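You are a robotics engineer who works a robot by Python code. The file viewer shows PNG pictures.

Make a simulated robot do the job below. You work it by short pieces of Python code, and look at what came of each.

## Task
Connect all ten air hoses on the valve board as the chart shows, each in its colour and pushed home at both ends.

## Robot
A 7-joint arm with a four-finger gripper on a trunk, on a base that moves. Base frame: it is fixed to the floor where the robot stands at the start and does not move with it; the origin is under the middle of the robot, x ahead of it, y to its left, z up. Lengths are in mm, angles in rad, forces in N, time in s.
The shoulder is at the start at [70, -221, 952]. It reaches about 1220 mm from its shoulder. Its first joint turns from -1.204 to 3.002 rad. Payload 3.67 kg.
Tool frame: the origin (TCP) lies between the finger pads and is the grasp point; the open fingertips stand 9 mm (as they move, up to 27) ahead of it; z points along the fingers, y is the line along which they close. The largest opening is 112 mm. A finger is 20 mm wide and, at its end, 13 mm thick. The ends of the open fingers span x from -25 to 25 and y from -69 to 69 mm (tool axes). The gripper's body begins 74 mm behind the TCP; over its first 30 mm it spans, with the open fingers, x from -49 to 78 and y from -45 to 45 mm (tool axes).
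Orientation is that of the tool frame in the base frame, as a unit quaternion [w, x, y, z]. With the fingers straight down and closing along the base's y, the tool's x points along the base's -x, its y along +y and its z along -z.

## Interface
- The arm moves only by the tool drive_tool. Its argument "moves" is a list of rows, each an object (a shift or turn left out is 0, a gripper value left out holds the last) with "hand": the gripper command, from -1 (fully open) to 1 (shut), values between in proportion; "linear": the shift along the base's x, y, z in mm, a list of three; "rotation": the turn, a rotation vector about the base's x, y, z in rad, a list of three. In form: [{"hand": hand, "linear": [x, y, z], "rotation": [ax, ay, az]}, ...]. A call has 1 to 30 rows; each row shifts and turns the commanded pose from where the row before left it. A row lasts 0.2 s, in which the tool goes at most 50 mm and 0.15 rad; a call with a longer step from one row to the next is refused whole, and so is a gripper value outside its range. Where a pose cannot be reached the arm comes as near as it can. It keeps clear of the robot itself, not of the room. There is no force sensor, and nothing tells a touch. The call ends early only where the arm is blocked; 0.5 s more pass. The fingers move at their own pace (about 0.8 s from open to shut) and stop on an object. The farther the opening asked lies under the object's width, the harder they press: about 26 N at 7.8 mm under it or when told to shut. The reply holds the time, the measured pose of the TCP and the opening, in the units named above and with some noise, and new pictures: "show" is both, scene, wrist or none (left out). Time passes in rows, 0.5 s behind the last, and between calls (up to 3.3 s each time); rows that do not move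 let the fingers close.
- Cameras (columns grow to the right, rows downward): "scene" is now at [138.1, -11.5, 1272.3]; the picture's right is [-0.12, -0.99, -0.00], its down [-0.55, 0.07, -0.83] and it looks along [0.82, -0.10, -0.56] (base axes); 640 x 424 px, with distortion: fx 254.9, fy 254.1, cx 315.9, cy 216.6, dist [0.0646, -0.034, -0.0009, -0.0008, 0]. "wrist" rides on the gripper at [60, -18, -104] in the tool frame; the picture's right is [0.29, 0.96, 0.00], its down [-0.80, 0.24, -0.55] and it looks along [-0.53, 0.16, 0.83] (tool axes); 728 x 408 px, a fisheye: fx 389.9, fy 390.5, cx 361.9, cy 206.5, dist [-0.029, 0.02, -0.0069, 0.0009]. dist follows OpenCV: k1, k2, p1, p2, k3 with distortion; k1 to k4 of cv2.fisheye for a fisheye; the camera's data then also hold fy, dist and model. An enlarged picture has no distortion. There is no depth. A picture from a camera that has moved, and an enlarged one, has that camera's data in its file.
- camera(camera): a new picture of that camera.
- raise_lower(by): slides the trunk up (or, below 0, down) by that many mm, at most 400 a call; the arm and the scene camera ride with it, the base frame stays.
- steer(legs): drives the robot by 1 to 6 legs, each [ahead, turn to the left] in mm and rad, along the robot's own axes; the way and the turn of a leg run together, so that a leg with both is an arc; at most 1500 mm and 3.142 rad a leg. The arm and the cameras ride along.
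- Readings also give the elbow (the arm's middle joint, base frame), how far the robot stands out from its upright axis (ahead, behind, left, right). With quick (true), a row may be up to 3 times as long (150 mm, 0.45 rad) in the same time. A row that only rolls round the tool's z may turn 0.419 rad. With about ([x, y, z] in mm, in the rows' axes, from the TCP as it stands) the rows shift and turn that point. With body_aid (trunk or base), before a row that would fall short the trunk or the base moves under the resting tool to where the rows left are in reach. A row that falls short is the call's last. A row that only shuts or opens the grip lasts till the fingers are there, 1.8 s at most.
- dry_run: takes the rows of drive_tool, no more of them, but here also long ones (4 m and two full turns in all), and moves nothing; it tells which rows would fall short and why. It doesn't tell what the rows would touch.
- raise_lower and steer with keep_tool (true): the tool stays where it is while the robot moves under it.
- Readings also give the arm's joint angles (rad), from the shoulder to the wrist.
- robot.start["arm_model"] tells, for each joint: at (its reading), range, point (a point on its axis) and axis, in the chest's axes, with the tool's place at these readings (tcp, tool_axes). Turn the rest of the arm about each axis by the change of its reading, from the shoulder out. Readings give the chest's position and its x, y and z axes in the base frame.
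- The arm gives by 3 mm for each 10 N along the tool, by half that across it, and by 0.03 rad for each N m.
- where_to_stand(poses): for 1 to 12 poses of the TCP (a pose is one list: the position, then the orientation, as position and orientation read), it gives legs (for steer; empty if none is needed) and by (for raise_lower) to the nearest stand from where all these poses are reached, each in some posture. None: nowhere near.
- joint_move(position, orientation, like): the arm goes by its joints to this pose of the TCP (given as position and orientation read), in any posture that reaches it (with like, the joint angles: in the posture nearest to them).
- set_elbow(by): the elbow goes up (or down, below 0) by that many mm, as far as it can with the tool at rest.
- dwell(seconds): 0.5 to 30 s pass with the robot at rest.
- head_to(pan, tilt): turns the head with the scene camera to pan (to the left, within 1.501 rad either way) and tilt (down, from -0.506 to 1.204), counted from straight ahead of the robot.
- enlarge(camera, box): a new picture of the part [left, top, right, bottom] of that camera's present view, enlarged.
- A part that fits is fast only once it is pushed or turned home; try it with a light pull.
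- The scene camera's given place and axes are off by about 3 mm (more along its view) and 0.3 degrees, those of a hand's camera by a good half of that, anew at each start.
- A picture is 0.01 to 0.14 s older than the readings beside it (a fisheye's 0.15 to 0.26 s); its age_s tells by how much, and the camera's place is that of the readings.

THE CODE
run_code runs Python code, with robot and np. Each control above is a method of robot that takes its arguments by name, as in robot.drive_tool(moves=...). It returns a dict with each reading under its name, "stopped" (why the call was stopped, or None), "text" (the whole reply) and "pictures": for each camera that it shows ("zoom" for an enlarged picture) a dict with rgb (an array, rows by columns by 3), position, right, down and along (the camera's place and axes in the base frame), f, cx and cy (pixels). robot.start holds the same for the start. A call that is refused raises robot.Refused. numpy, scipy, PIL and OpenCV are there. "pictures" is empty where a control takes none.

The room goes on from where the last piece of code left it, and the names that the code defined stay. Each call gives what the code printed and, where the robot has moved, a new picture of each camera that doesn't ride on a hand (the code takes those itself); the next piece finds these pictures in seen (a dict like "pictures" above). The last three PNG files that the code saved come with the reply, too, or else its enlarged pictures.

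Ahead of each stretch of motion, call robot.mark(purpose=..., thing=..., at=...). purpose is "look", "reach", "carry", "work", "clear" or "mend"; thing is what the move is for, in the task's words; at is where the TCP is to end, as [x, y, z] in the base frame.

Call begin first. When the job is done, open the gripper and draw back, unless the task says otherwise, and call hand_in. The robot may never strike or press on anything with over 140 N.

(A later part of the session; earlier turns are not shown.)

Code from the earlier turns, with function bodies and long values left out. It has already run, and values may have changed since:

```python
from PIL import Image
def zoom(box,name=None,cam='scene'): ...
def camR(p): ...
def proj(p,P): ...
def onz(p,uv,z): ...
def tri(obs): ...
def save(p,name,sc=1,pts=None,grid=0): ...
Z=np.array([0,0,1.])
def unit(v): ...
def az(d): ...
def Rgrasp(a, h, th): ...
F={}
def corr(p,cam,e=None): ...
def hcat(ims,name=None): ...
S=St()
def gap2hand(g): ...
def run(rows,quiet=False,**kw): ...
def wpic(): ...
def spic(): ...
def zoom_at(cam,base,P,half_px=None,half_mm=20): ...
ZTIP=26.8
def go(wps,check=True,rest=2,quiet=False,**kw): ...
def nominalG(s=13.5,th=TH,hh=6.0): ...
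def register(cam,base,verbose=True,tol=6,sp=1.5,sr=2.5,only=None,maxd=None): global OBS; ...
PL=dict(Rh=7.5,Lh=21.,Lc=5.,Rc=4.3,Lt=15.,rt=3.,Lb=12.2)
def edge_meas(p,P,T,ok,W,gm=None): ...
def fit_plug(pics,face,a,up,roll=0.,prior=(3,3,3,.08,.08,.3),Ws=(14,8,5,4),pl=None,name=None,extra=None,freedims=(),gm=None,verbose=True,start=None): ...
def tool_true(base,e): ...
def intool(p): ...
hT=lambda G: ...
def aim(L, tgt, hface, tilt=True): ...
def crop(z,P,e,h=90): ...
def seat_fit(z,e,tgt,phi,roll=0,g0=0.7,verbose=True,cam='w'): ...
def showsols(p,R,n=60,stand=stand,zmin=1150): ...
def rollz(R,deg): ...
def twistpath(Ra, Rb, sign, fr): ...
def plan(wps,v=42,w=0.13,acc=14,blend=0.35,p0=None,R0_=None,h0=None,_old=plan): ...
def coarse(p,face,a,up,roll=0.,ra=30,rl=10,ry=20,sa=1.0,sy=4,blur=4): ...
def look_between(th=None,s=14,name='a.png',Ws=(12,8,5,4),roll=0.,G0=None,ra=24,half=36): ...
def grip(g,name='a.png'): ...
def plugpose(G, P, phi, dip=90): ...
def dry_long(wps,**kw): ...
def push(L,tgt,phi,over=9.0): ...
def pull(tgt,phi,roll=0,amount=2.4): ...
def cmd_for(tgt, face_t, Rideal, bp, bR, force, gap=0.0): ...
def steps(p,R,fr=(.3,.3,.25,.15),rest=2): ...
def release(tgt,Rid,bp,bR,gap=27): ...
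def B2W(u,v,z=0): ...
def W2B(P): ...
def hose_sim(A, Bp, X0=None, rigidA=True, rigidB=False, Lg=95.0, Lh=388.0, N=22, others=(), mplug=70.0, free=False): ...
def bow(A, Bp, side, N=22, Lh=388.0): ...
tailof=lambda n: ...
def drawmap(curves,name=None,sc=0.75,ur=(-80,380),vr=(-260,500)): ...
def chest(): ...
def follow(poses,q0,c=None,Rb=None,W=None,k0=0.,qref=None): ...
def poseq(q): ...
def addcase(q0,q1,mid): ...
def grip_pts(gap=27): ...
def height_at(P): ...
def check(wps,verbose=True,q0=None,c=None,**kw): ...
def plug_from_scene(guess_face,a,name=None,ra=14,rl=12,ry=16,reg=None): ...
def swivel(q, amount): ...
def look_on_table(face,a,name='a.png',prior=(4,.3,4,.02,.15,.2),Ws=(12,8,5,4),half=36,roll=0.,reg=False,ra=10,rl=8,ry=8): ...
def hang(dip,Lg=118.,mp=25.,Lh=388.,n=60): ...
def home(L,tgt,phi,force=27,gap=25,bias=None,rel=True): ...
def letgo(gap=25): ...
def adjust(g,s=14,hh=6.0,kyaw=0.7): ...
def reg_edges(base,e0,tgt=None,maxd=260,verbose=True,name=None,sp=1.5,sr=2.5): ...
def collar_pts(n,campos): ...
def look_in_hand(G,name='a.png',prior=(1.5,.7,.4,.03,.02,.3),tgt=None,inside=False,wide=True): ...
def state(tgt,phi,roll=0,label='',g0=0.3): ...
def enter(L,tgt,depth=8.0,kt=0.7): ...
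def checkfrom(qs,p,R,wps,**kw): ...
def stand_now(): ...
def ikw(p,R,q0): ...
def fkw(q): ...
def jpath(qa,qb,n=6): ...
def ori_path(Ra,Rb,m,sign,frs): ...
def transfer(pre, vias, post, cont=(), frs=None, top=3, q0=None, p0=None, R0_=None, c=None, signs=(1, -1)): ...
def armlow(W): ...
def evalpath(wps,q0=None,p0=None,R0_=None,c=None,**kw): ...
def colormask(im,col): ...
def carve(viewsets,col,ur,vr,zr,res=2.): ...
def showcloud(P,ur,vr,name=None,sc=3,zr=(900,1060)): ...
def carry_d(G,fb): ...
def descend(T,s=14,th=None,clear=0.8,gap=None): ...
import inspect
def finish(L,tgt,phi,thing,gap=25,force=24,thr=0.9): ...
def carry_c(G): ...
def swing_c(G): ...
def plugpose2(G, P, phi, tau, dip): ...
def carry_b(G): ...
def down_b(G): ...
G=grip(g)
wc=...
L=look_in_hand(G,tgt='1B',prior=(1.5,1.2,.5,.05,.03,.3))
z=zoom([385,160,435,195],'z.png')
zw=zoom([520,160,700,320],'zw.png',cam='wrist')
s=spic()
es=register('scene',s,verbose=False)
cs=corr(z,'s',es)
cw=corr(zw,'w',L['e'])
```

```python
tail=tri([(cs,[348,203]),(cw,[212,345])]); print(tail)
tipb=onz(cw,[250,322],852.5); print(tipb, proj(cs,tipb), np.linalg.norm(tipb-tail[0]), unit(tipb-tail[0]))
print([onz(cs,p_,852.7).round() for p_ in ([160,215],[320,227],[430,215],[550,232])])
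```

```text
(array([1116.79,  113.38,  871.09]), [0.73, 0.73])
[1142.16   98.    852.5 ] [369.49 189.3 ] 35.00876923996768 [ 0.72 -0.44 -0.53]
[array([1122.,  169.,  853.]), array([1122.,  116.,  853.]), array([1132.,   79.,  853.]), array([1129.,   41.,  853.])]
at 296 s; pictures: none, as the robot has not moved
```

```python
G=dict(L['g']); robot.mark(purpose='work',thing='black hose plug into 1B',at=(S.p+[.5,-2,-26]).tolist())
enter(L,'1B'); L=look_in_hand(G,tgt='1B',inside=True)
```

```text
t 297.0 pos [918.4, 360.1, 954.6] err [-1.9   0.74  3.44] [-8.44 -0.65  3.87] gap 15.2 q [1.98 0.23 0.69 1.77 1.97 1.31 0.1 ] elbow [833.7, 144.9, 1478.9] chest z 1302.7
edges ['CLAMP OUT 23/33', '1A 10/15', '1B 6/9', '2B 0/0', 'P 9/14'] e [-0.33  0.09  0.01 -0.4   1.3  -4.53]
fit n 77 inl 62 x [-0.02 -0.18 -0.  ] [-0.73 -0.15  0.18] {} sd [0.29 0.48 0.09] [0.71 0.3 ]
holes 0 tool-cmd [-2.58  1.49  2.36] [-5.85  6.16  8.49] | tilt [-0.3  -0.44] th 59.7
tip - hole [-1.94 -0.52 -3.63] face above collar 8.57
at 297 s; pictures: scene, a.png
```

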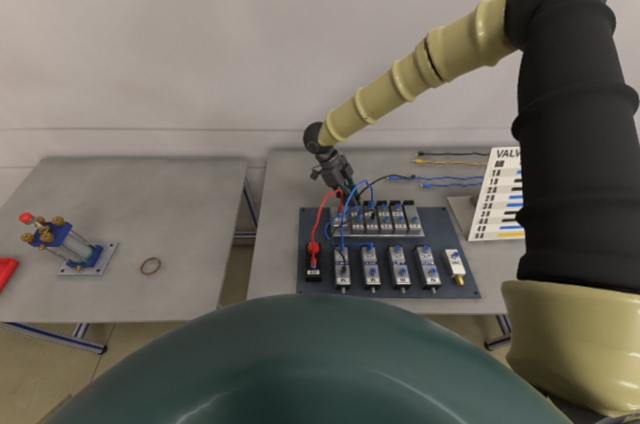

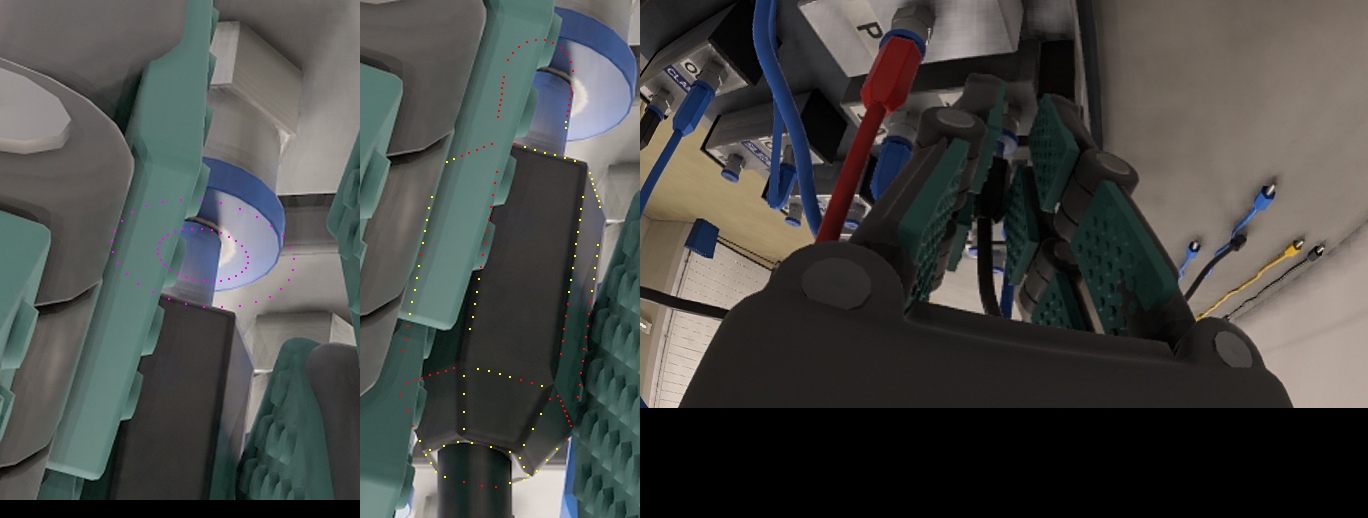

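```python
L=look_in_hand(G,tgt='1B',inside=True)
```

```text
edges ['CLAMP OUT 21/33', '1A 9/14', '1B 2/7', '2B 0/0', 'P 10/16'] e [ 0.07  0.32  0.14 -0.12  1.33 -5.31]
fit n 77 inl 62 x [-0.07 -0.15  0.03] [-1.   -0.05 -0.08] {} sd [0.28 0.46 0.09] [0.66 0.3 ]
holes 0 tool-cmd [-2.17  1.75  2.47] [-5.43  6.8   8.83] | tilt [-0.34 -0.71] th 60.0
tip - hole [-1.51 -0.35 -3.48] face above collar 8.72
at 297 s; pictures: a.png
```

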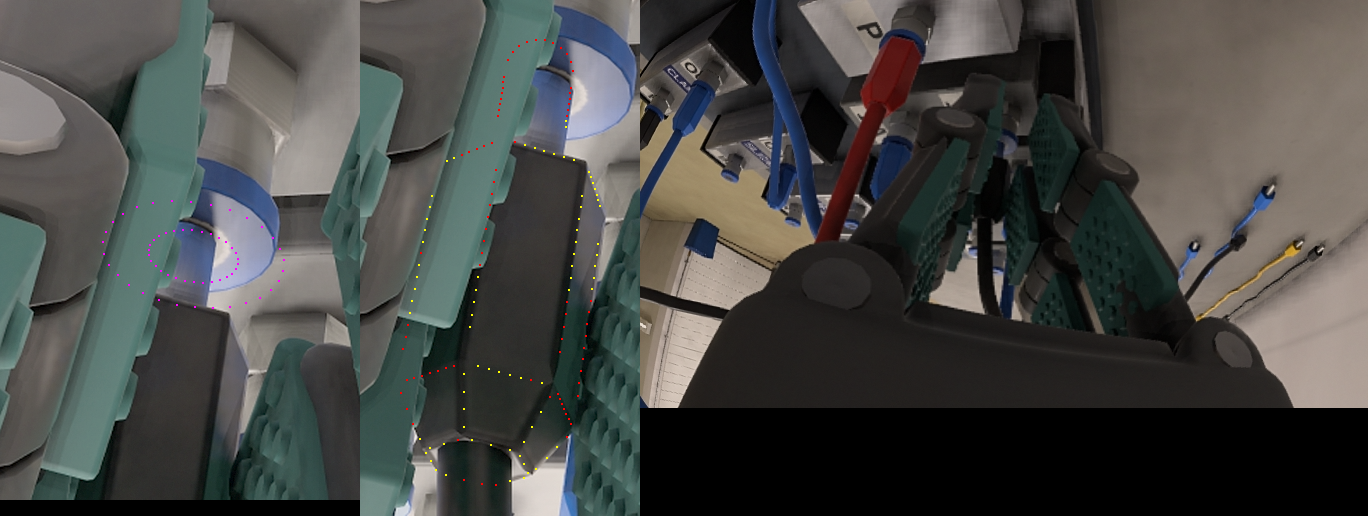

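```python
src=inspect.getsource(reg_edges).replace('def reg_edges(','def reg_edges1(').replace("    if verbose: print('edges',out,'e',e)","    S.einfo=out\n    if verbose: print('edges',out,'e',e)")
src=src.replace("items.append((n,zoom_at('wrist',base,C,half_px=max(40,16/np.linalg.norm(d)*390))))","items.append((n,base.setdefault('_zz',{}).get(n) or base['_zz'].setdefault(n,zoom_at('wrist',base,C,half_px=max(40,16/np.linalg.norm(d)*390)))))")
exec(src)
def reg_edges(base,e0,tgt=None,verbose=True,**kw):
    def one(e):
        S.einfo=[]; e=reg_edges1(base,e,tgt,verbose=False,**kw); cnt={o.rsplit(' ',1)[0]:int(o.rsplit(' ',1)[1].split('/')[0]) for o in S.einfo}
        return (cnt.get(tgt,0)*3+sum(cnt.values()),cnt.get(tgt,0),e,S.einfo)
    best=one(e0)
    if tgt is not None and best[1]<14:
        R=camR(base)
        for d in([0,0,1.5],[0,0,3],[0,0,-1.5]):
            for l in(0,1.3,-1.3):
                o=one(np.array(e0)+np.r_[np.array(d)+R[:,0]*l,0,0,0])
                if o[0]>best[0]: best=o
    if verbose: print('edges',best[3],'e',best[2])
    return best[2]
L=look_in_hand(G,tgt='1B',inside=True)
```

```text
edges ['CLAMP OUT 24/30', '1A 30/32', '1B 21/23', '2B 0/0', '3B 0/0', 'P 24/30'] e [ 1.17 -0.03  1.65  0.19 -0.02  0.93]
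fit n 80 inl 60 x [-0.09 -0.14  0.08] [-0.84  0.12 -0.06] {} sd [0.28 0.47 0.09] [0.71 0.26]
holes 0 tool-cmd [-1.2   1.42  3.96] [-6.25  1.88  4.83] | tilt [ 0.16 -0.67] th 59.9
tip - hole [-0.34 -0.64 -2.  ] face above collar 10.2
at 297 s; pictures: a.png
```

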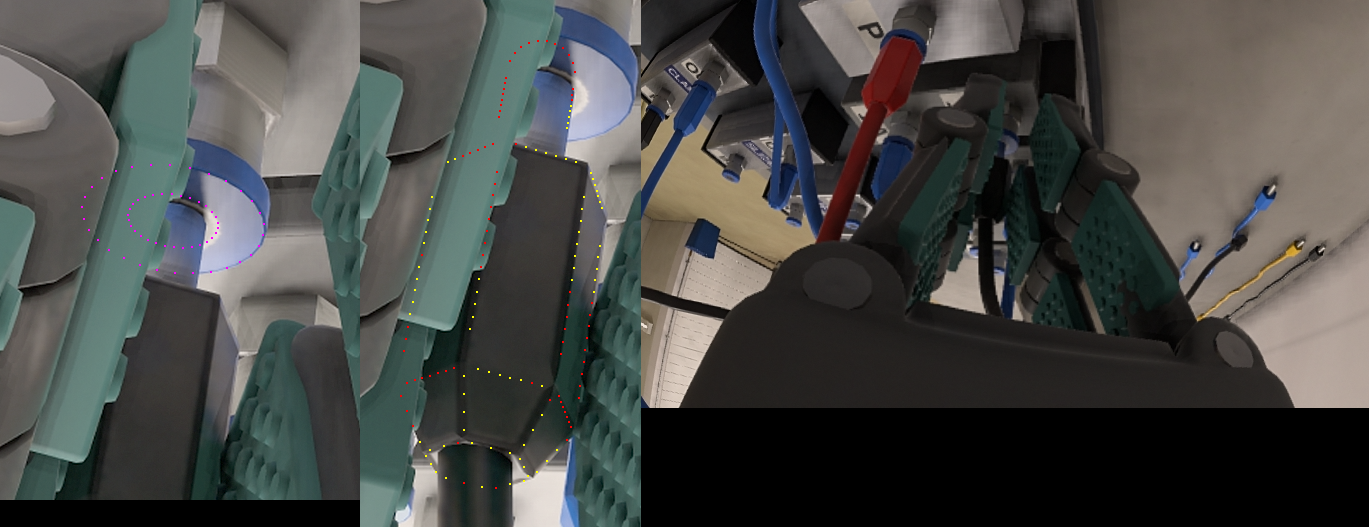

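```python
finish(L,'1B',68,'black hose plug in 1B',gap=22); z=zoom([385,160,435,195],'z.png')
```

```text
t 298.5 pos [920.0, 360.1, 943.6] err [0.17 2.06 7.76] [-19.71   0.93   5.05] gap 15.2 q [1.96 0.23 0.68 1.77 1.96 1.29 0.11] elbow [832.5, 145.2, 1471.4] chest z 1302.1
push gap -0.38 inl 61 tool-cmd [-1.05  2.38  8.45] rot [-22.55   3.28   4.52] face in tool [-13.49  -0.2   36.63]
t 299.6 pos [920.2, 360.2, 942.4] err [-0.28  1.26  1.78] [2.17 2.48 4.41] gap 21.7 q [1.96 0.23 0.68 1.76 1.96 1.29 0.1 ] elbow [834.7, 141.8, 1471.2] chest z 1302.5
released gap 0.05 inl 90 tool-cmd [-0.34  3.3   2.27] rot [2.03 3.28 4.52] face in tool [-16.68  -0.15  36.22]
at 300 s; pictures: scene, a.png, z.png
```

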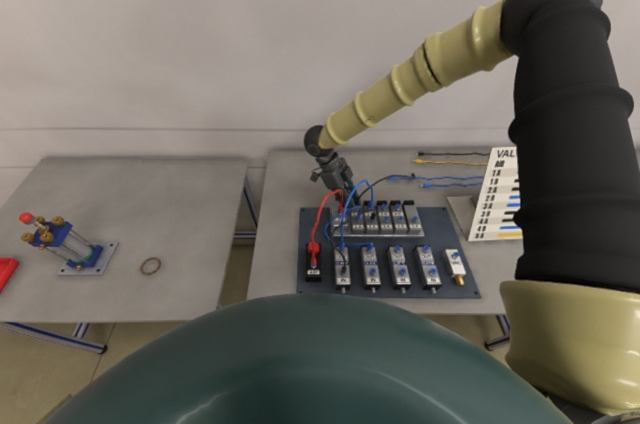

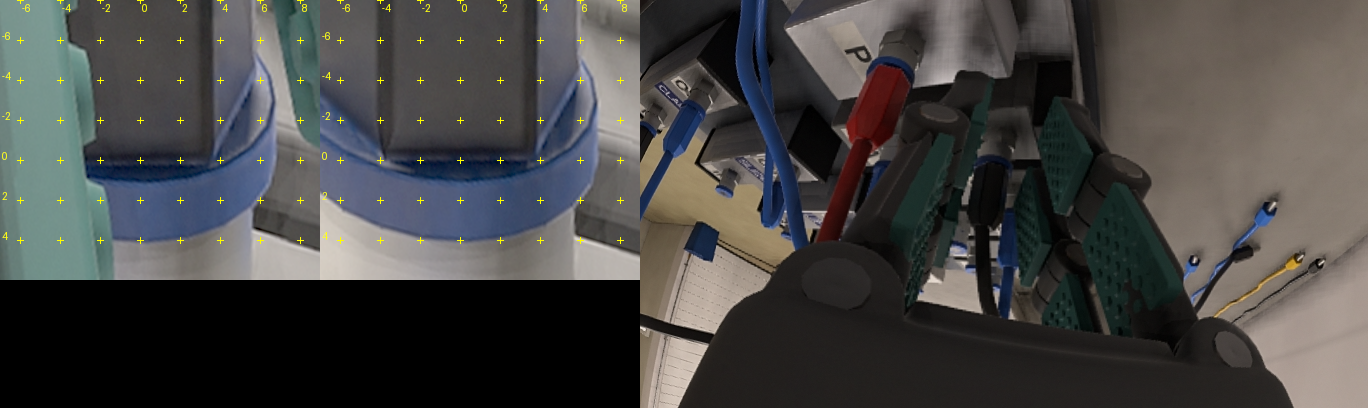

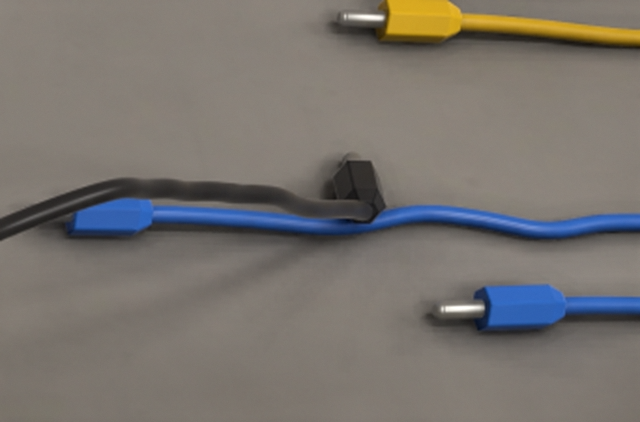

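```python
z=zoom([404,168,420,184],None); zw=zoom([570,225,635,285],None,cam='wrist'); s=spic(); es=register('scene',s,verbose=False); cs=corr(z,'s',es)
w=wpic(); e=reg_edges(w,register('wrist',w,verbose=False),'1B'); cw=corr(zw,'w',e); hcat([Image.fromarray(z['rgb']),Image.fromarray(zw['rgb'])],'a.png')
```

```text
edges ['CLAMP OUT 25/34', '1A 13/14', '1B 29/30', '2B 5/5', '3A 23/23', 'P 30/30'] e [ 0.66  0.04  0.93 -0.32 -0.52  0.47]
at 300 s; pictures: a.png
```

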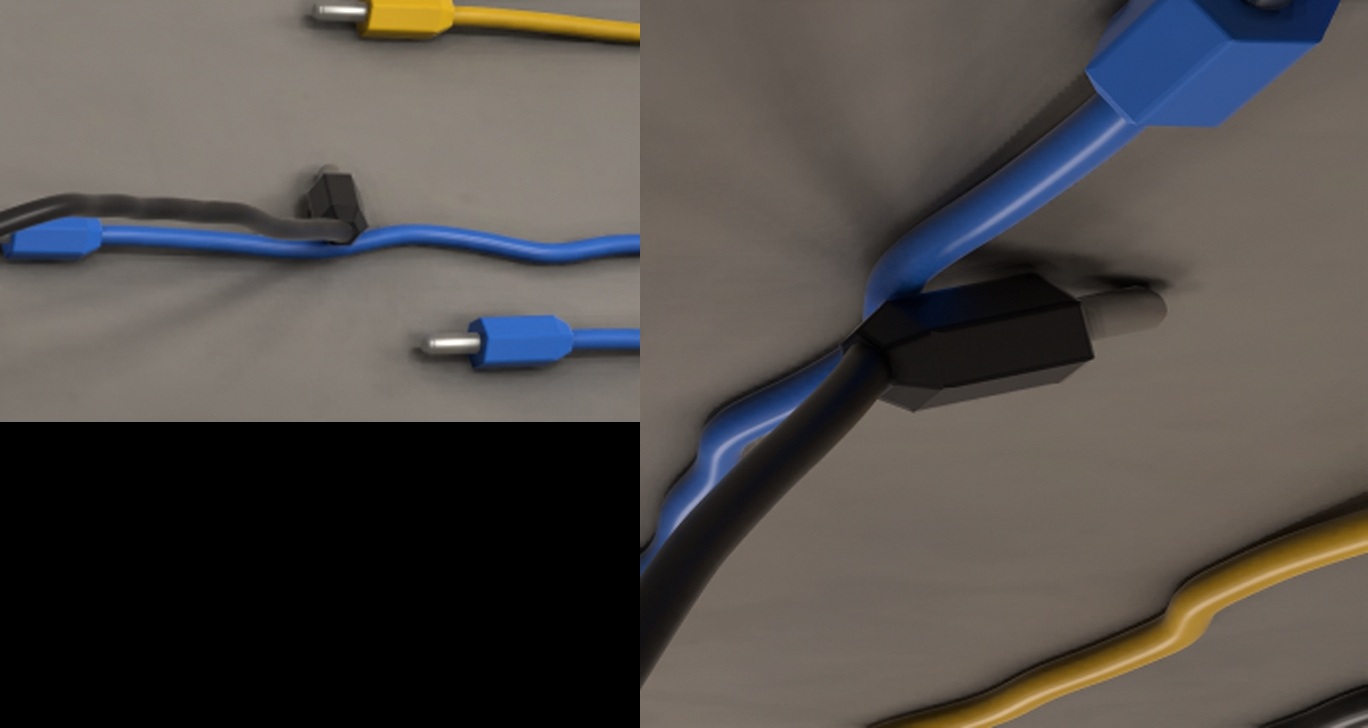

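```python
tl=tri([(cs,[349,231]),(cw,[866-640,352])]); tp_=tri([(cs,[327,168]),(cw,[1166-640,307])]); print(tl,tp_,np.linalg.norm(tl[0]-tp_[0]))
a_=unit(tp_[0]-tl[0]); best=None
for ro in np.radians([-20,0,20]):
    g_=fit_plug([cs,cw],tp_[0]-a_*15.2,a_,Z,ro,name='',prior=(2,2,2,.08,.08,.3),Ws=(12,8,5,4))
    if best is None or g_['inl']>best['inl']: best=g_; ims=S.fitims
gB=best; hcat(ims,'a.png'); print(gB['face'],np.degrees(np.arctan2(gB['a'][1],gB['a'][0])),np.degrees(np.arcsin(-gB['a'][2])),np.degrees(gB['roll']),PL)
print([onz(cs,p_,852.7).round(1) for p_ in ([110,236],[200,241],[290,248],[340,246],[380,239],[415,234],[470,241],[550,254])])
```

```text
(array([1121.13,  103.62,  862.18]), [0.67, 0.67]) (array([1158.83,  102.54,  851.67]), [0.24, 0.24]) 39.14635620012466
fit n 282 inl 246 x [-1.    0.74 -1.67] [-2.87  4.22 17.49] {} sd [0.14 0.05 0.13] [0.21 0.39]
fit n 278 inl 251 x [-1.    0.74 -1.63] [-2.95  4.37 -2.41] {} sd [0.13 0.05 0.13] [0.21 0.36]
fit n 250 inl 181 x [-0.54  0.69 -1.33] [-2.72  3.14  9.36] {} sd [0.13 0.07 0.14] [0.21 0.32]
[1143.28  103.86  856.25] -6.229371672632006 18.459386342785905 -2.4063402751291663 {'Rh': 7.5, 'Lh': 21.0, 'Lc': 5.0, 'Rc': 4.45, 'Lt': 15.0, 'rt': 3.0, 'Lb': 12.2}
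[array([1122.1,  169.1,  852.7]), array([1123. ,  143.2,  852.7]), array([1123. ,  117.3,  852.7]), array([1125.4,  102.8,  852.7]), array([1129.5,   90.8,  852.7]), array([1132.7,   80.4,  852.7]), array([1131.6,   64.8,  852.7]), array([1128.8,   42.4,  852.7])]
at 300 s; pictures: a.png
```

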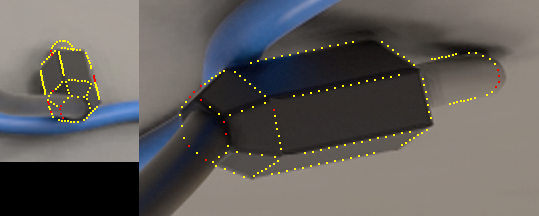

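```python
def pickpose3(face,a,s=14,hh=5.5,th=50):
    a=unit(a); h=unit(Z-a*a[2]); R=Rgrasp(a,Z,th); c1=np.array(face)-a*s-h*hh
    return c1-R@np.array([-25,0,ZTIP]),R
TH=50; Gn=nominalG(14,TH,5); fK=gB['face']+[0,0,.8]; aK=unit(az(-6.2)*np.cos(np.radians(17))-Z*np.sin(np.radians(17))); pp,Rp=pickpose3(fK,aK,14,5,TH)
def swing_b(G):
    return [plugpose(G,P,ph,dp) for P,ph,dp in [((1138,108,900),-6,22),((1095,160,1020),-14,52),((1000,255,1135),-32,78),((880,315,1160),-55,88),((760,305,1105),-72,90),((695,286,1000),-78,90),(F['SLIDE IN']+[0,0,24],-78,90)]]
cont=[[(pp,Rp)]+swing_b(Gn)]
pre=[(S.p-S.R[:,2]*55,S.R),(S.p-S.R[:,2]*100+[5,0,10],S.R)]
wps=transfer(pre,[(1040,280,1090)],[(pp+[-10,10,110],Rp),(pp+[0,0,45],Rp)],cont=cont,top=5)
cost,qs,info=evalpath(wps); c2,q2,i2=evalpath(cont[0],qs[-1],wps[-1][0],wps[-1][1]); print(qs[::3].round(2)); print(q2[::3].round(2),q2[-1])
```

```text
56 1 [ 0.38  0.01 -0.93] [1.99 0.8  0.58 1.75 1.   0.66 1.52] {'rows': 18, 'miss': 0.0, 'chart': 65, 'low': 93, 'mar': 0.57, 'dq': 0.15, 'elbow': [735, -131, 1426]} [{'rows': 22, 'miss': 0.0, 'chart': 54, 'low': 60, 'mar': 0.07, 'dq': 0.3, 'elbow': [599, -249, 1420]}]
58 1 None [2.04 0.74 0.48 1.75 1.01 0.6  1.59] {'rows': 18, 'miss': 0.0, 'chart': 69, 'low': 98, 'mar': 0.61, 'dq': 0.15, 'elbow': [744, -108, 1451]} [{'rows': 22, 'miss': 0.0, 'chart': 57, 'low': 64, 'mar': 0.07, 'dq': 0.34, 'elbow': [621, -224, 1455]}]
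58 1 [ 0.49 -0.26 -0.83] [2.01 0.78 0.54 1.75 1.01 0.64 1.54] {'rows': 19, 'miss': 0.0, 'chart': 67, 'low': 95, 'mar': 0.53, 'dq': 0.16, 'elbow': [739, -123, 1436]} [{'rows': 22, 'miss': 0.0, 'chart': 55, 'low': 61, 'mar': 0.07, 'dq': 0.32, 'elbow': [609, -239, 1435]}]
58 1 [ 0.03  0.01 -1.  ] [2.04 0.73 0.47 1.75 1.01 0.58 1.6 ] {'rows': 18, 'miss': 0.0, 'chart': 70, 'low': 99, 'mar': 0.61, 'dq': 0.28, 'elbow': [746, -104, 1455]} [{'rows': 22, 'miss': 0.0, 'chart': 58, 'low': 65, 'mar': 0.07, 'dq': 0.35, 'elbow': [625, -219, 1460]}]
59 1 [ 0.51  0.34 -0.79] [1.9  0.88 0.73 1.75 0.99 0.75 1.43] {'rows': 20, 'miss': 0.0, 'chart': 61, 'low': 87, 'mar': 0.48, 'dq': 0.13, 'elbow': [723, -156, 1391]} [{'rows': 22, 'miss': 0.0, 'chart': 49, 'low': 54, 'mar': 0.07, 'dq': 0.26, 'elbow': [566, -277, 1362]}]
[[1.97 0.23 0.69 1.76 1.98 1.31 0.1 ]
 [2.07 0.24 0.76 1.73 2.03 1.36 0.09]
 [2.18 0.42 0.7  1.88 1.81 1.06 0.35]
 [2.26 0.6  0.62 1.94 1.58 0.82 0.65]
 [2.2  0.75 0.56 1.91 1.27 0.68 1.1 ]
 [2.07 0.82 0.58 1.8  1.07 0.7  1.47]]
[[1.96 0.8  0.59 1.74 0.98 0.65 1.54]
 [2.05 0.75 0.59 1.68 1.52 0.74 1.16]
 [2.07 0.71 0.74 1.54 2.06 1.16 0.93]
 [2.11 0.71 0.82 1.54 2.41 1.39 1.11]
 [2.22 0.85 0.8  1.85 2.58 1.19 1.51]
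 [2.36 1.05 0.63 2.22 2.46 0.85 1.86]
 [2.4  1.16 0.37 2.42 2.17 0.58 2.05]
 [2.23 1.12 0.3  2.42 2.03 0.4  2.04]] [2.23 1.12 0.3  2.42 2.03 0.4  2.04]
at 300 s; pictures: none, as the robot has not moved
```

```python
robot.mark(purpose='reach',thing='loose plug of the black hose 1B - SLIDE IN',at=pp.tolist())
ww=list(wps); ww[3]=(ww[3][0],ww[3][1],gap2hand(27))
go(ww,v=44,w=0.14,acc=14)
def look2(face,a,roll=0.,name='a.png',ra=8,rl=6,ry=10):
    # the wrist camera and the scene camera together, for a plug that does not lie flat
    w=wpic(); zw=zoom_at('wrist',w,face-a*5,half_mm=36); cw=corr(zw,'w'); tp,tR=tool_true(w,np.zeros(6))
    f,a2=coarse(cw,face,a,Z,roll,ra=ra,rl=rl,ry=ry,blur=3)
    g=fit_plug([cw],f,a2,Z,roll,name='',prior=(4,.6,4,.05,.15,.25),Ws=(12,8,5,4))
    print('face',g['face'],'az %.1f dip %.1f roll %.1f'%(np.degrees(np.arctan2(g['a'][1],g['a'][0])),np.degrees(np.arcsin(-g['a'][2])),np.degrees(g['roll'])),'tool-cmd',tp-S.p)
    hcat([Image.fromarray(w['rgb']),Image.fromarray(zw['rgb']).resize((408,408))]+S.fitims,name); return dict(w=w,tp=tp,tR=tR,g=g,cw=cw)
T=look2(fK,aK); z=zoom([340,130,460,230],'z.png')
```

```text
t 304.1 pos [1136.0, 106.6, 936.7] err [ 1.15  1.82 -0.75] [-4.68  1.74  4.57] gap 26.4 q [1.98 0.8  0.59 1.75 1.   0.67 1.52] elbow [738.7, -129.7, 1427.9] chest z 1302.6
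fit n 153 inl 123 x [-0.09 -0.53  0.32] [ 0.83  1.44 -2.55] {} sd [0.18 0.47 0.07] [0.51 0.18]
face [1144.01  103.55  856.41] az -5.6 dip 16.2 roll -2.6 tool-cmd [ 1.24  1.98 -0.06]
at 304 s; pictures: scene, a.png, z.png
```

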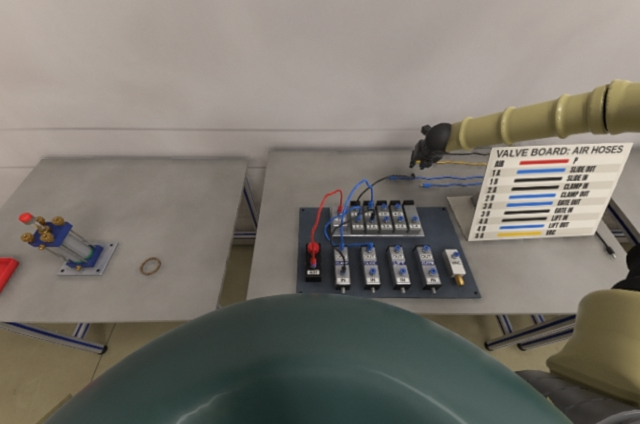

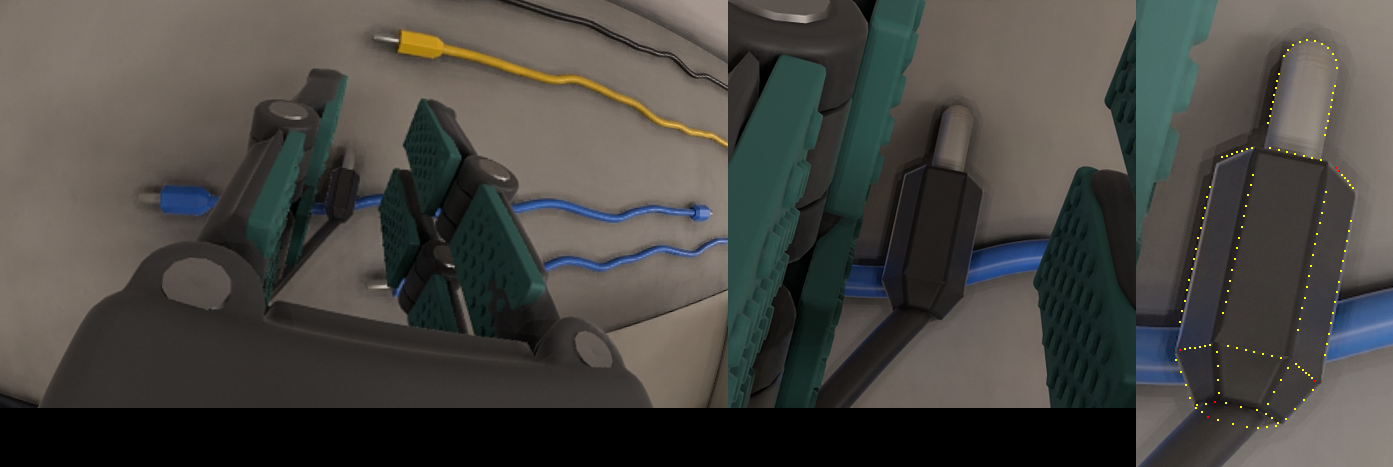

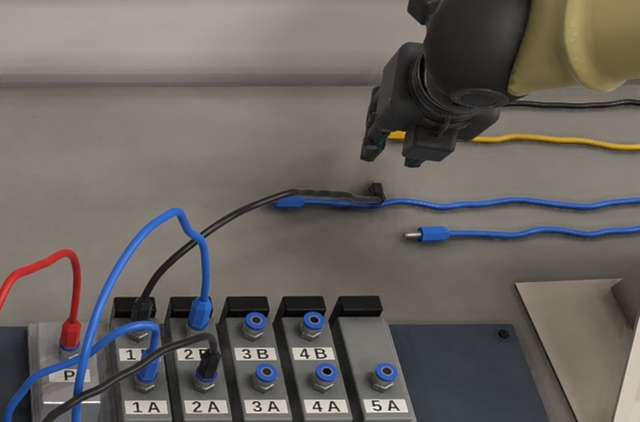

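```python
def descend3(T,s=14,hh=5.5,th=None,dz=0.,gap=None):
    g=T['g']; pp,Rp=pickpose3(g['face']+[0,0,dz],g['a'],s,hh,th or TH); e=T['tp']-S.p; eR=T['tR']@S.R.T
    if gap: S.hand=gap2hand(gap)
    go([(pp-e,eR.T@Rp)],v=20,acc=7)
descend3(T,13.5,5.8,dz=0.); g=look_between(s=14,ra=8)
```

```text
t 305.6 pos [1133.0, 105.1, 892.6] err [-1.06  2.67  1.76] [-7.41 -5.15  2.39] gap 26.4 q [1.9  0.8  0.61 1.73 0.88 0.65 1.6 ] elbow [743.7, -127.9, 1394.3] chest z 1302.6
fit n 156 inl 138 x [ 0.52 -1.58  0.06] [ 0.56 -0.18 -2.61] {} sd [0.21 0.5  0.08] [0.54 0.18]
s 17.6  axis over C1 4.0  y -0.9  th 49.4  yaw -0.2  C2 under face 15.0  C1 z 855.6
at 306 s; pictures: scene, a.png
```

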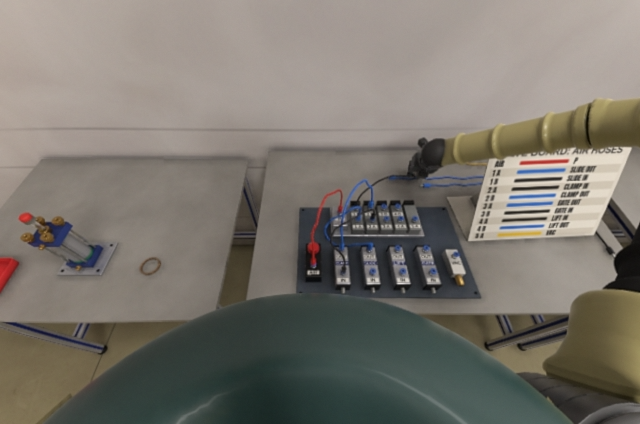

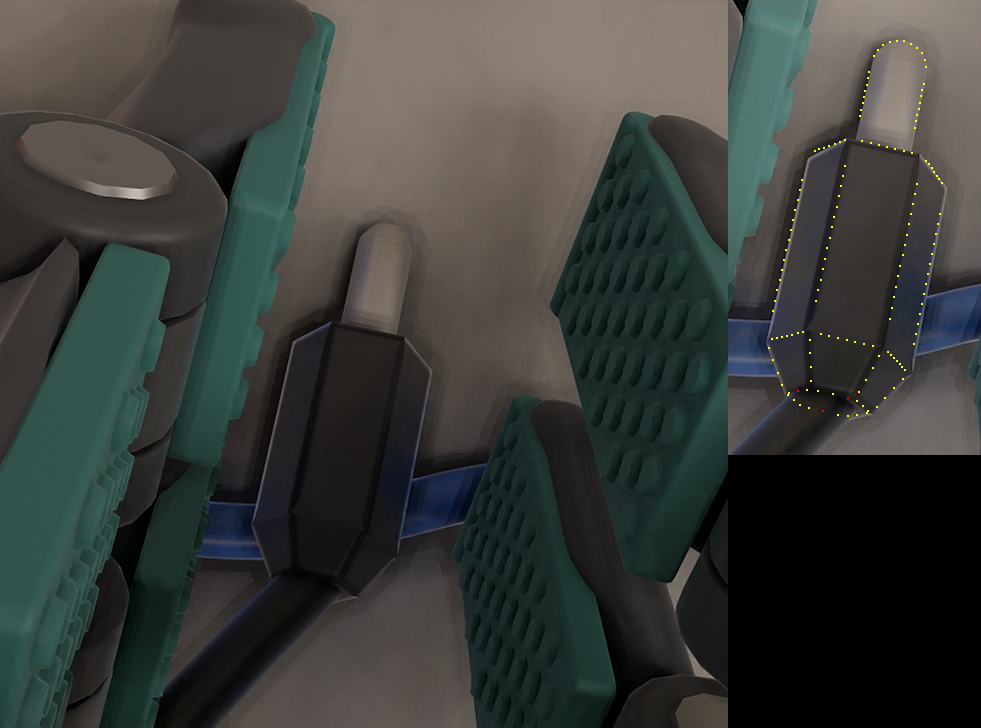

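```python
g2=dict(g); g2['hh']=6.0; g2['s']=17.0
adjust(g2,14,6.0); g=look_between(s=14,ra=8)
```

```text
t 306.3 pos [1136.2, 104.5, 891.4] err [-0.83  1.42  1.37] [-7.41 -5.15  2.39] gap 26.4 q [1.9  0.8  0.61 1.72 0.88 0.64 1.6 ] elbow [745.9, -125.5, 1391.7] chest z 1302.6
fit n 156 inl 140 x [ 0.98 -1.83  0.06] [ 0.92 -0.42 -2.81] {} sd [0.19 0.49 0.08] [0.53 0.19]
s 15.0  axis over C1 3.8  y -0.2  th 49.1  yaw -0.4  C2 under face 17.7  C1 z 855.0
at 306 s; pictures: scene, a.png
```

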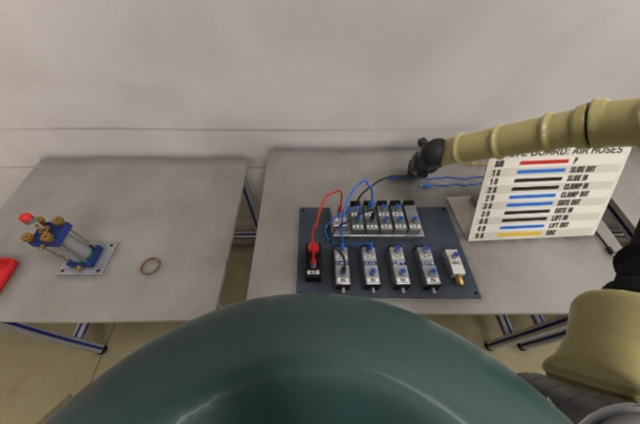

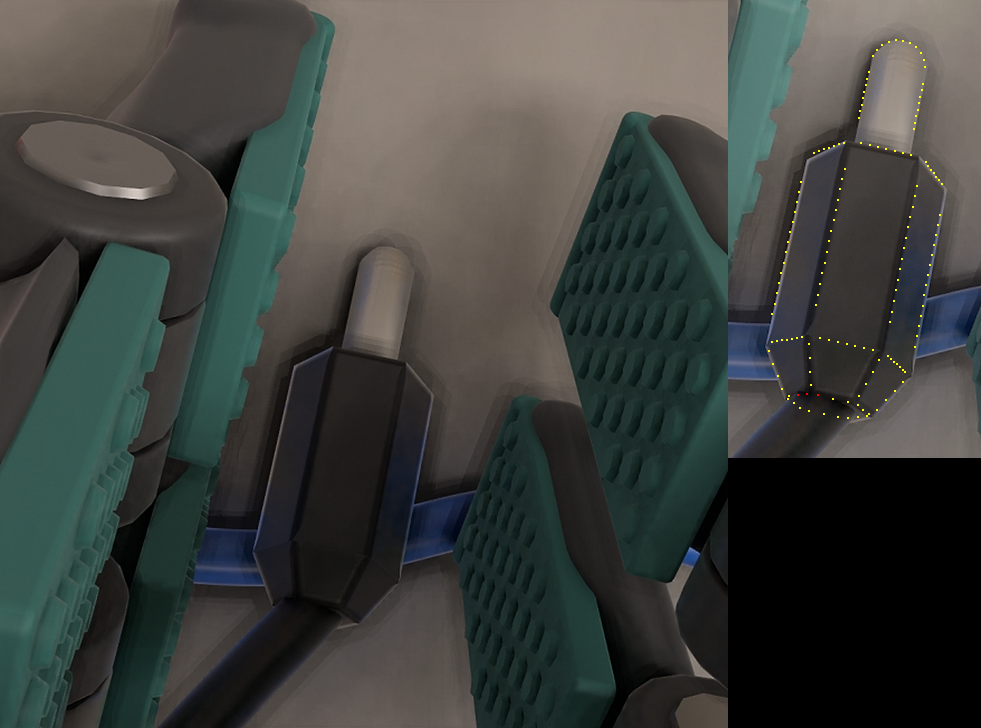

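```python
G=grip(g); wc=swing_b(G); cost,qs,info=evalpath(wc); print(info,qs[-1])
```

```text
t 307.1 pos [1136.6, 104.0, 891.9] err [-0.43  0.92  1.87] [-7.28 -2.66  2.46] gap 14.6 q [1.9  0.8  0.61 1.72 0.89 0.64 1.6 ] elbow [747.2, -125.9, 1397.3] chest z 1302.6
fit n 86 inl 82 x [ 0.03 -0.42  0.26] [-0.23  0.14 -2.8 ] {} sd [0.16 0.44 0.1 ] [0.58 0.22]
s 15.1 hh 3.4 y 0.3 th 49.3 C2 under 17.5
{'rows': 21, 'miss': 0.1, 'chart': 53, 'low': 66, 'mar': 0.08, 'dq': 0.31, 'elbow': [595, -253, 1415]} [2.23 1.13 0.3  2.41 2.05 0.4  2.01]
at 307 s; pictures: scene, a.png
```

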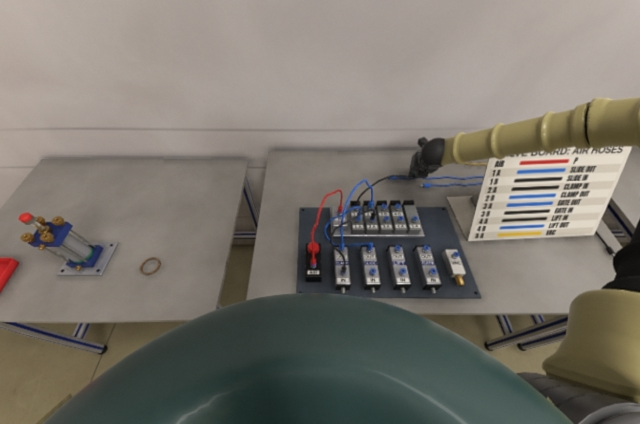

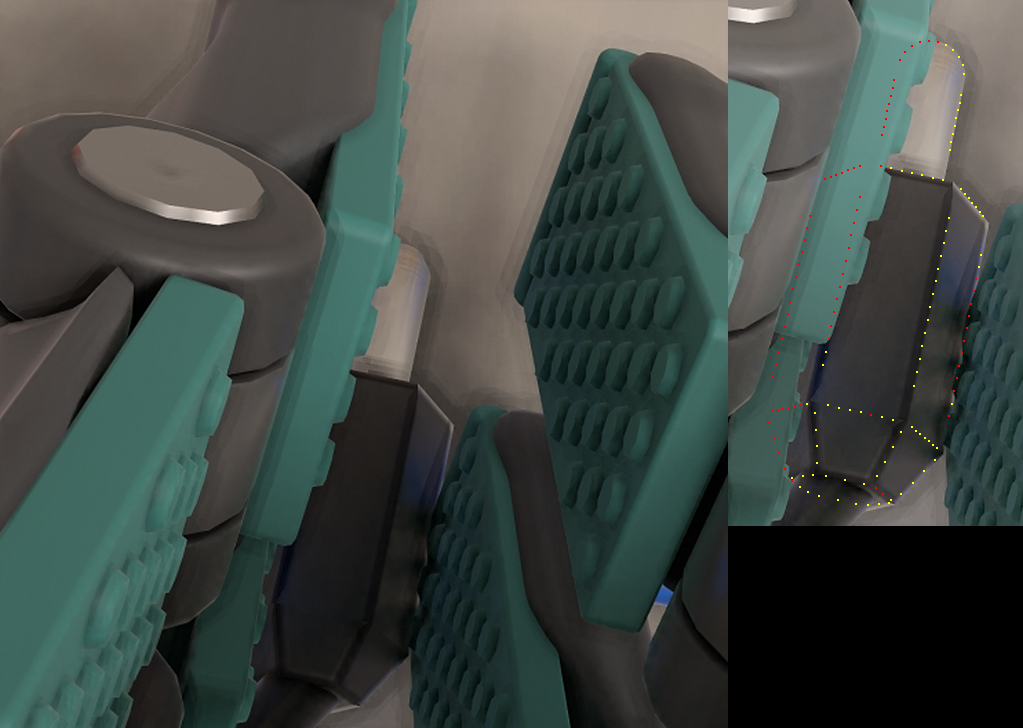

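```python
robot.mark(purpose='carry',thing='black hose plug to SLIDE IN',at=plugpose(G,F['SLIDE IN'],282)[0].tolist())
go(wc,v=38,w=0.11,acc=11)
print(S.last['finger_gap']); L=look_in_hand(G,tgt='SLIDE IN',prior=(1.5,1.2,.5,.05,.03,.3)); z=zoom([260,130,420,290],'z.png')
```

```text
t 313.0 pos [690.4, 251.9, 954.2] err [-1.5   2.8  -0.86] [ 0.04 -4.65  0.97] gap 14.6 q [2.24 1.12 0.29 2.42 2.05 0.39 2.  ] elbow [598.6, -246.9, 1419.1] chest z 1300.2
14.6
edges ['CLAMP OUT 18/26', 'SLIDE IN 29/29', 'SLIDE OUT 26/29', '1A 21/32'] e [ 0.21 -0.13 -0.84 -1.13 -0.38  1.02]
fit n 83 inl 73 x [-0.1   0.48 -0.09] [-1.37 -0.35 -1.25] {} sd [0.2  0.56 0.11] [0.55 0.22]
holes 0 tool-cmd [-1.03  1.67  0.4 ] [ 3.23 -1.05  1.49] | tilt [0.11 1.6 ] th 50.7
tip - hole [-0.83  1.85 12.4 ] face above collar 24.6
at 313 s; pictures: scene, a.png, z.png
```

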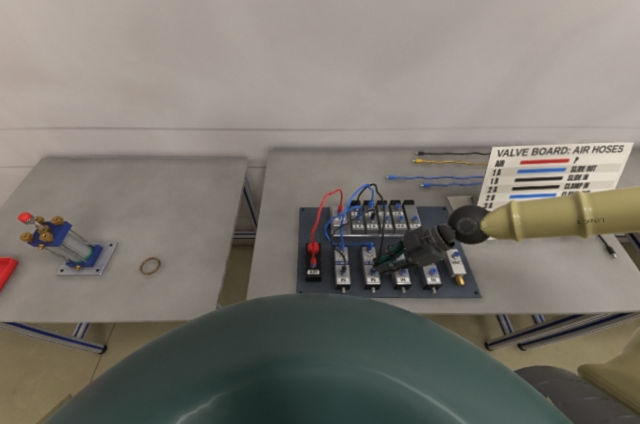

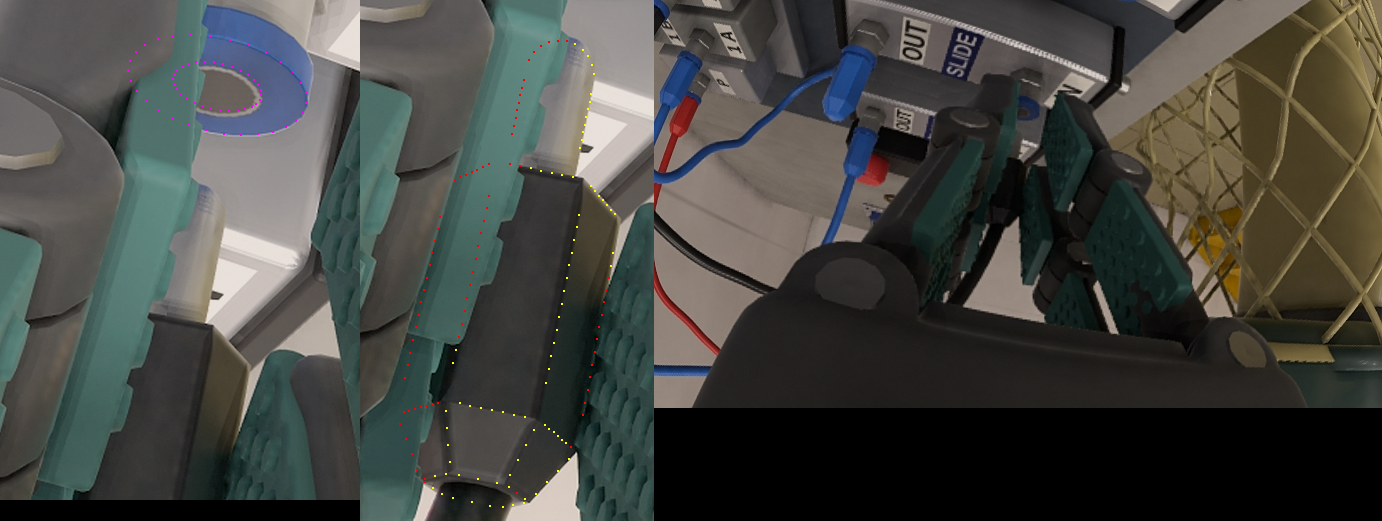

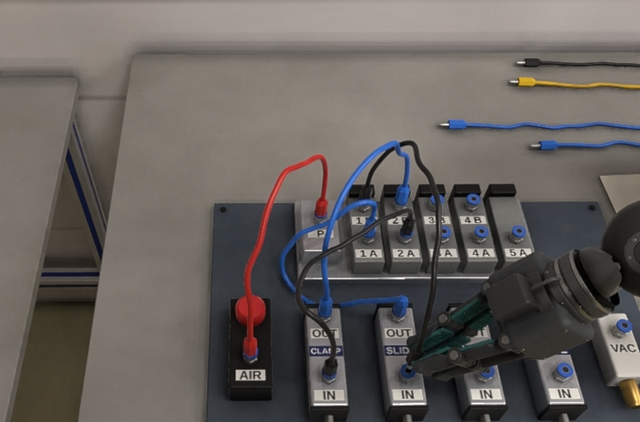

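```python
G=dict(L['g']); robot.mark(purpose='work',thing='black hose plug into SLIDE IN',at=(S.p+[.8,-1.8,-25]).tolist())
enter(L,'SLIDE IN'); L=look_in_hand(G,tgt='SLIDE IN',inside=True)
```

```text
t 314.5 pos [692.7, 247.9, 944.7] err [-0.07  0.03  5.63] [9.27 6.26 5.81] gap 14.6 q [2.21 1.11 0.3  2.4  2.06 0.39 1.99] elbow [604.3, -246.2, 1415.0] chest z 1302.2
edges ['CLAMP OUT 7/23', 'SLIDE IN 22/28', 'SLIDE OUT 8/15', '1A 6/17'] e [-0.12 -1.82  0.98 -2.86  0.87  1.79]
fit n 76 inl 67 x [-0.02  0.08  0.  ] [ 0.27 -0.13 -0.02] {} sd [0.18 0.44 0.1 ] [0.6  0.24]
holes 1 tool-cmd [-0.89  0.44  5.81] [13.63  9.3   4.1 ] | tilt [-0.37  0.84] th 50.4
tip - hole [-0.18 -1.08  1.63] face above collar 13.83
at 315 s; pictures: scene, a.png
```

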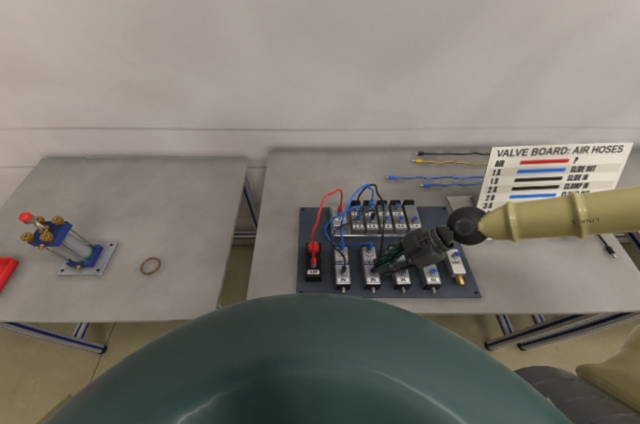

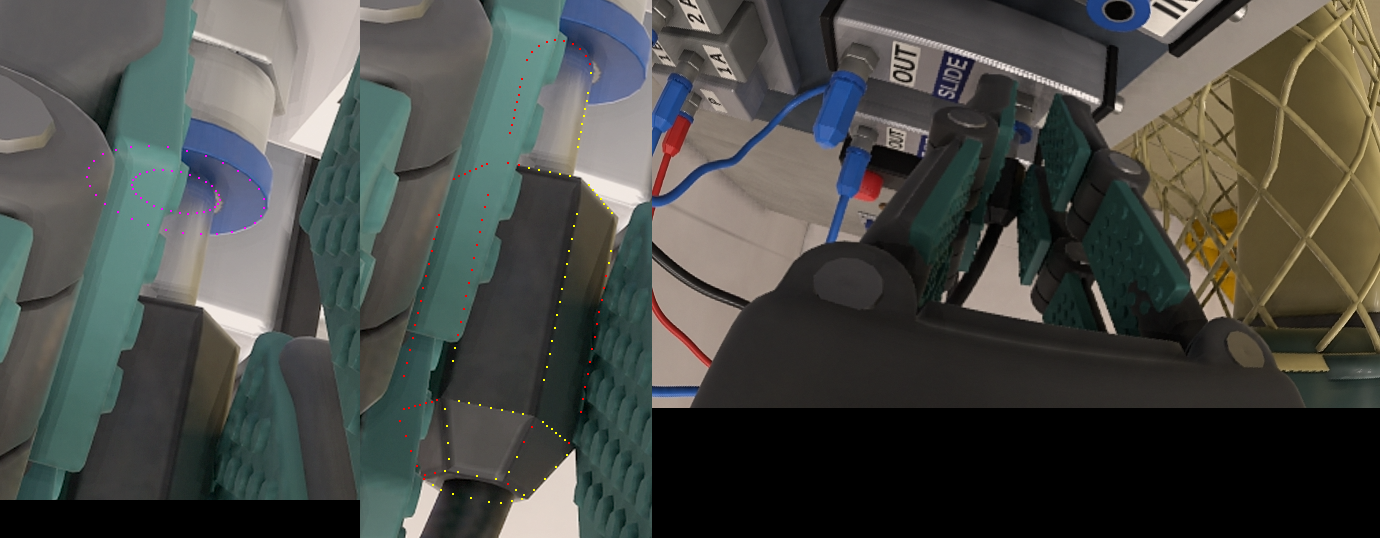

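```python
run([{'linear':[0.1,0.6,3.0]},{'linear':[0.1,1.0,0.5]},{'linear':[0,0,-1.7]},{'linear':[0,0,-1.8]},{}]); L=look_in_hand(G,tgt='SLIDE IN',inside=True)
```

```text
t 315.7 pos [692.4, 249.3, 941.8] err [-0.57 -0.17  2.73] [1.74 5.09 2.68] gap 14.6 q [2.2  1.09 0.29 2.4  2.05 0.37 2.01] elbow [611.3, -242.0, 1417.1] chest z 1299.8
edges ['CLAMP OUT 22/29', 'SLIDE IN 27/27', 'SLIDE OUT 22/30', '1A 26/32'] e [ 0.24  0.16  1.66 -1.14 -0.18  1.85]
fit n 74 inl 66 x [-0.24  0.31  0.  ] [-0.37  0.3  -1.56] {} sd [0.19 0.47 0.1 ] [0.62 0.23]
holes 1 tool-cmd [-0.81  0.77  3.64] [4.62 7.16 3.79] | tilt [-0.8   0.86] th 51.0
tip - hole [ 0.    0.54 -0.61] face above collar 11.59
at 316 s; pictures: scene, a.png
```

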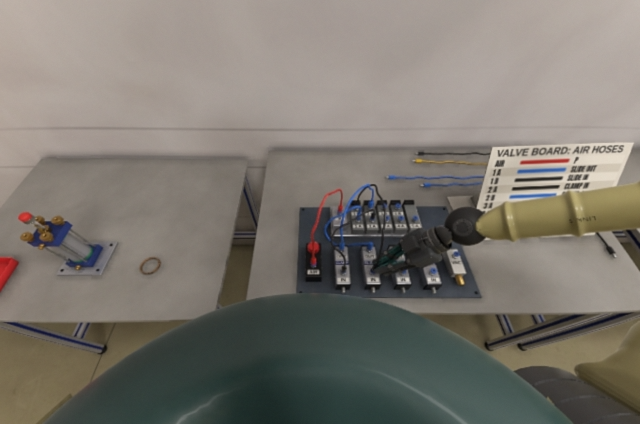

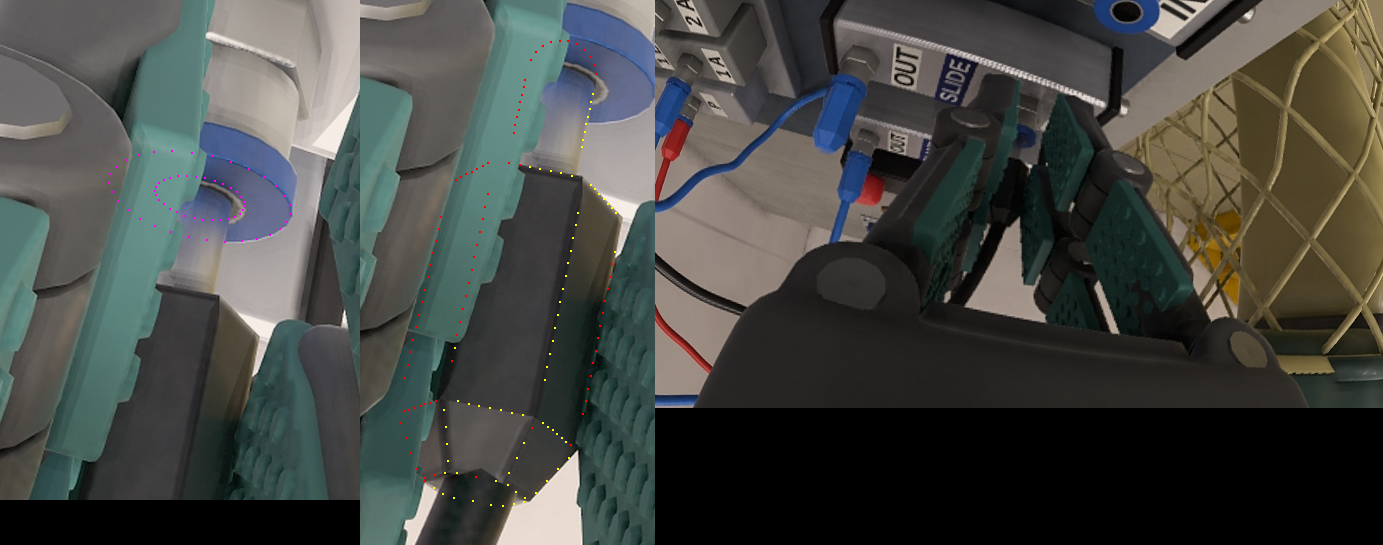

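```python
finish(L,'SLIDE IN',282,'black hose plug in SLIDE IN',gap=25); z=zoom([260,130,420,290],'z.png')
```

```text
t 317.2 pos [691.6, 250.7, 929.4] err [-1.03 -0.28  6.57] [16.14  0.59  2.54] gap 14.7 q [2.18 1.06 0.29 2.4  2.02 0.33 2.02] elbow [622.5, -231.7, 1420.3] chest z 1300.1
push gap -0.09 inl 51 tool-cmd [-1.26 -0.23  8.02] rot [17.16  1.62  5.34] face in tool [-12.35   0.1   34.6 ]
t 318.3 pos [691.6, 251.0, 930.0] err [-0.96  1.25  2.96] [-0.81 -2.85  4.39] gap 25.2 q [2.17 1.07 0.29 2.4  2.02 0.34 2.02] elbow [622.9, -235.9, 1418.3] chest z 1300.5
released gap -0.22 inl 99 tool-cmd [-0.81  0.62  2.22] rot [ 4.1  -0.37  3.04] face in tool [-13.58   0.27  33.97]
at 318 s; pictures: scene, a.png, z.png
```

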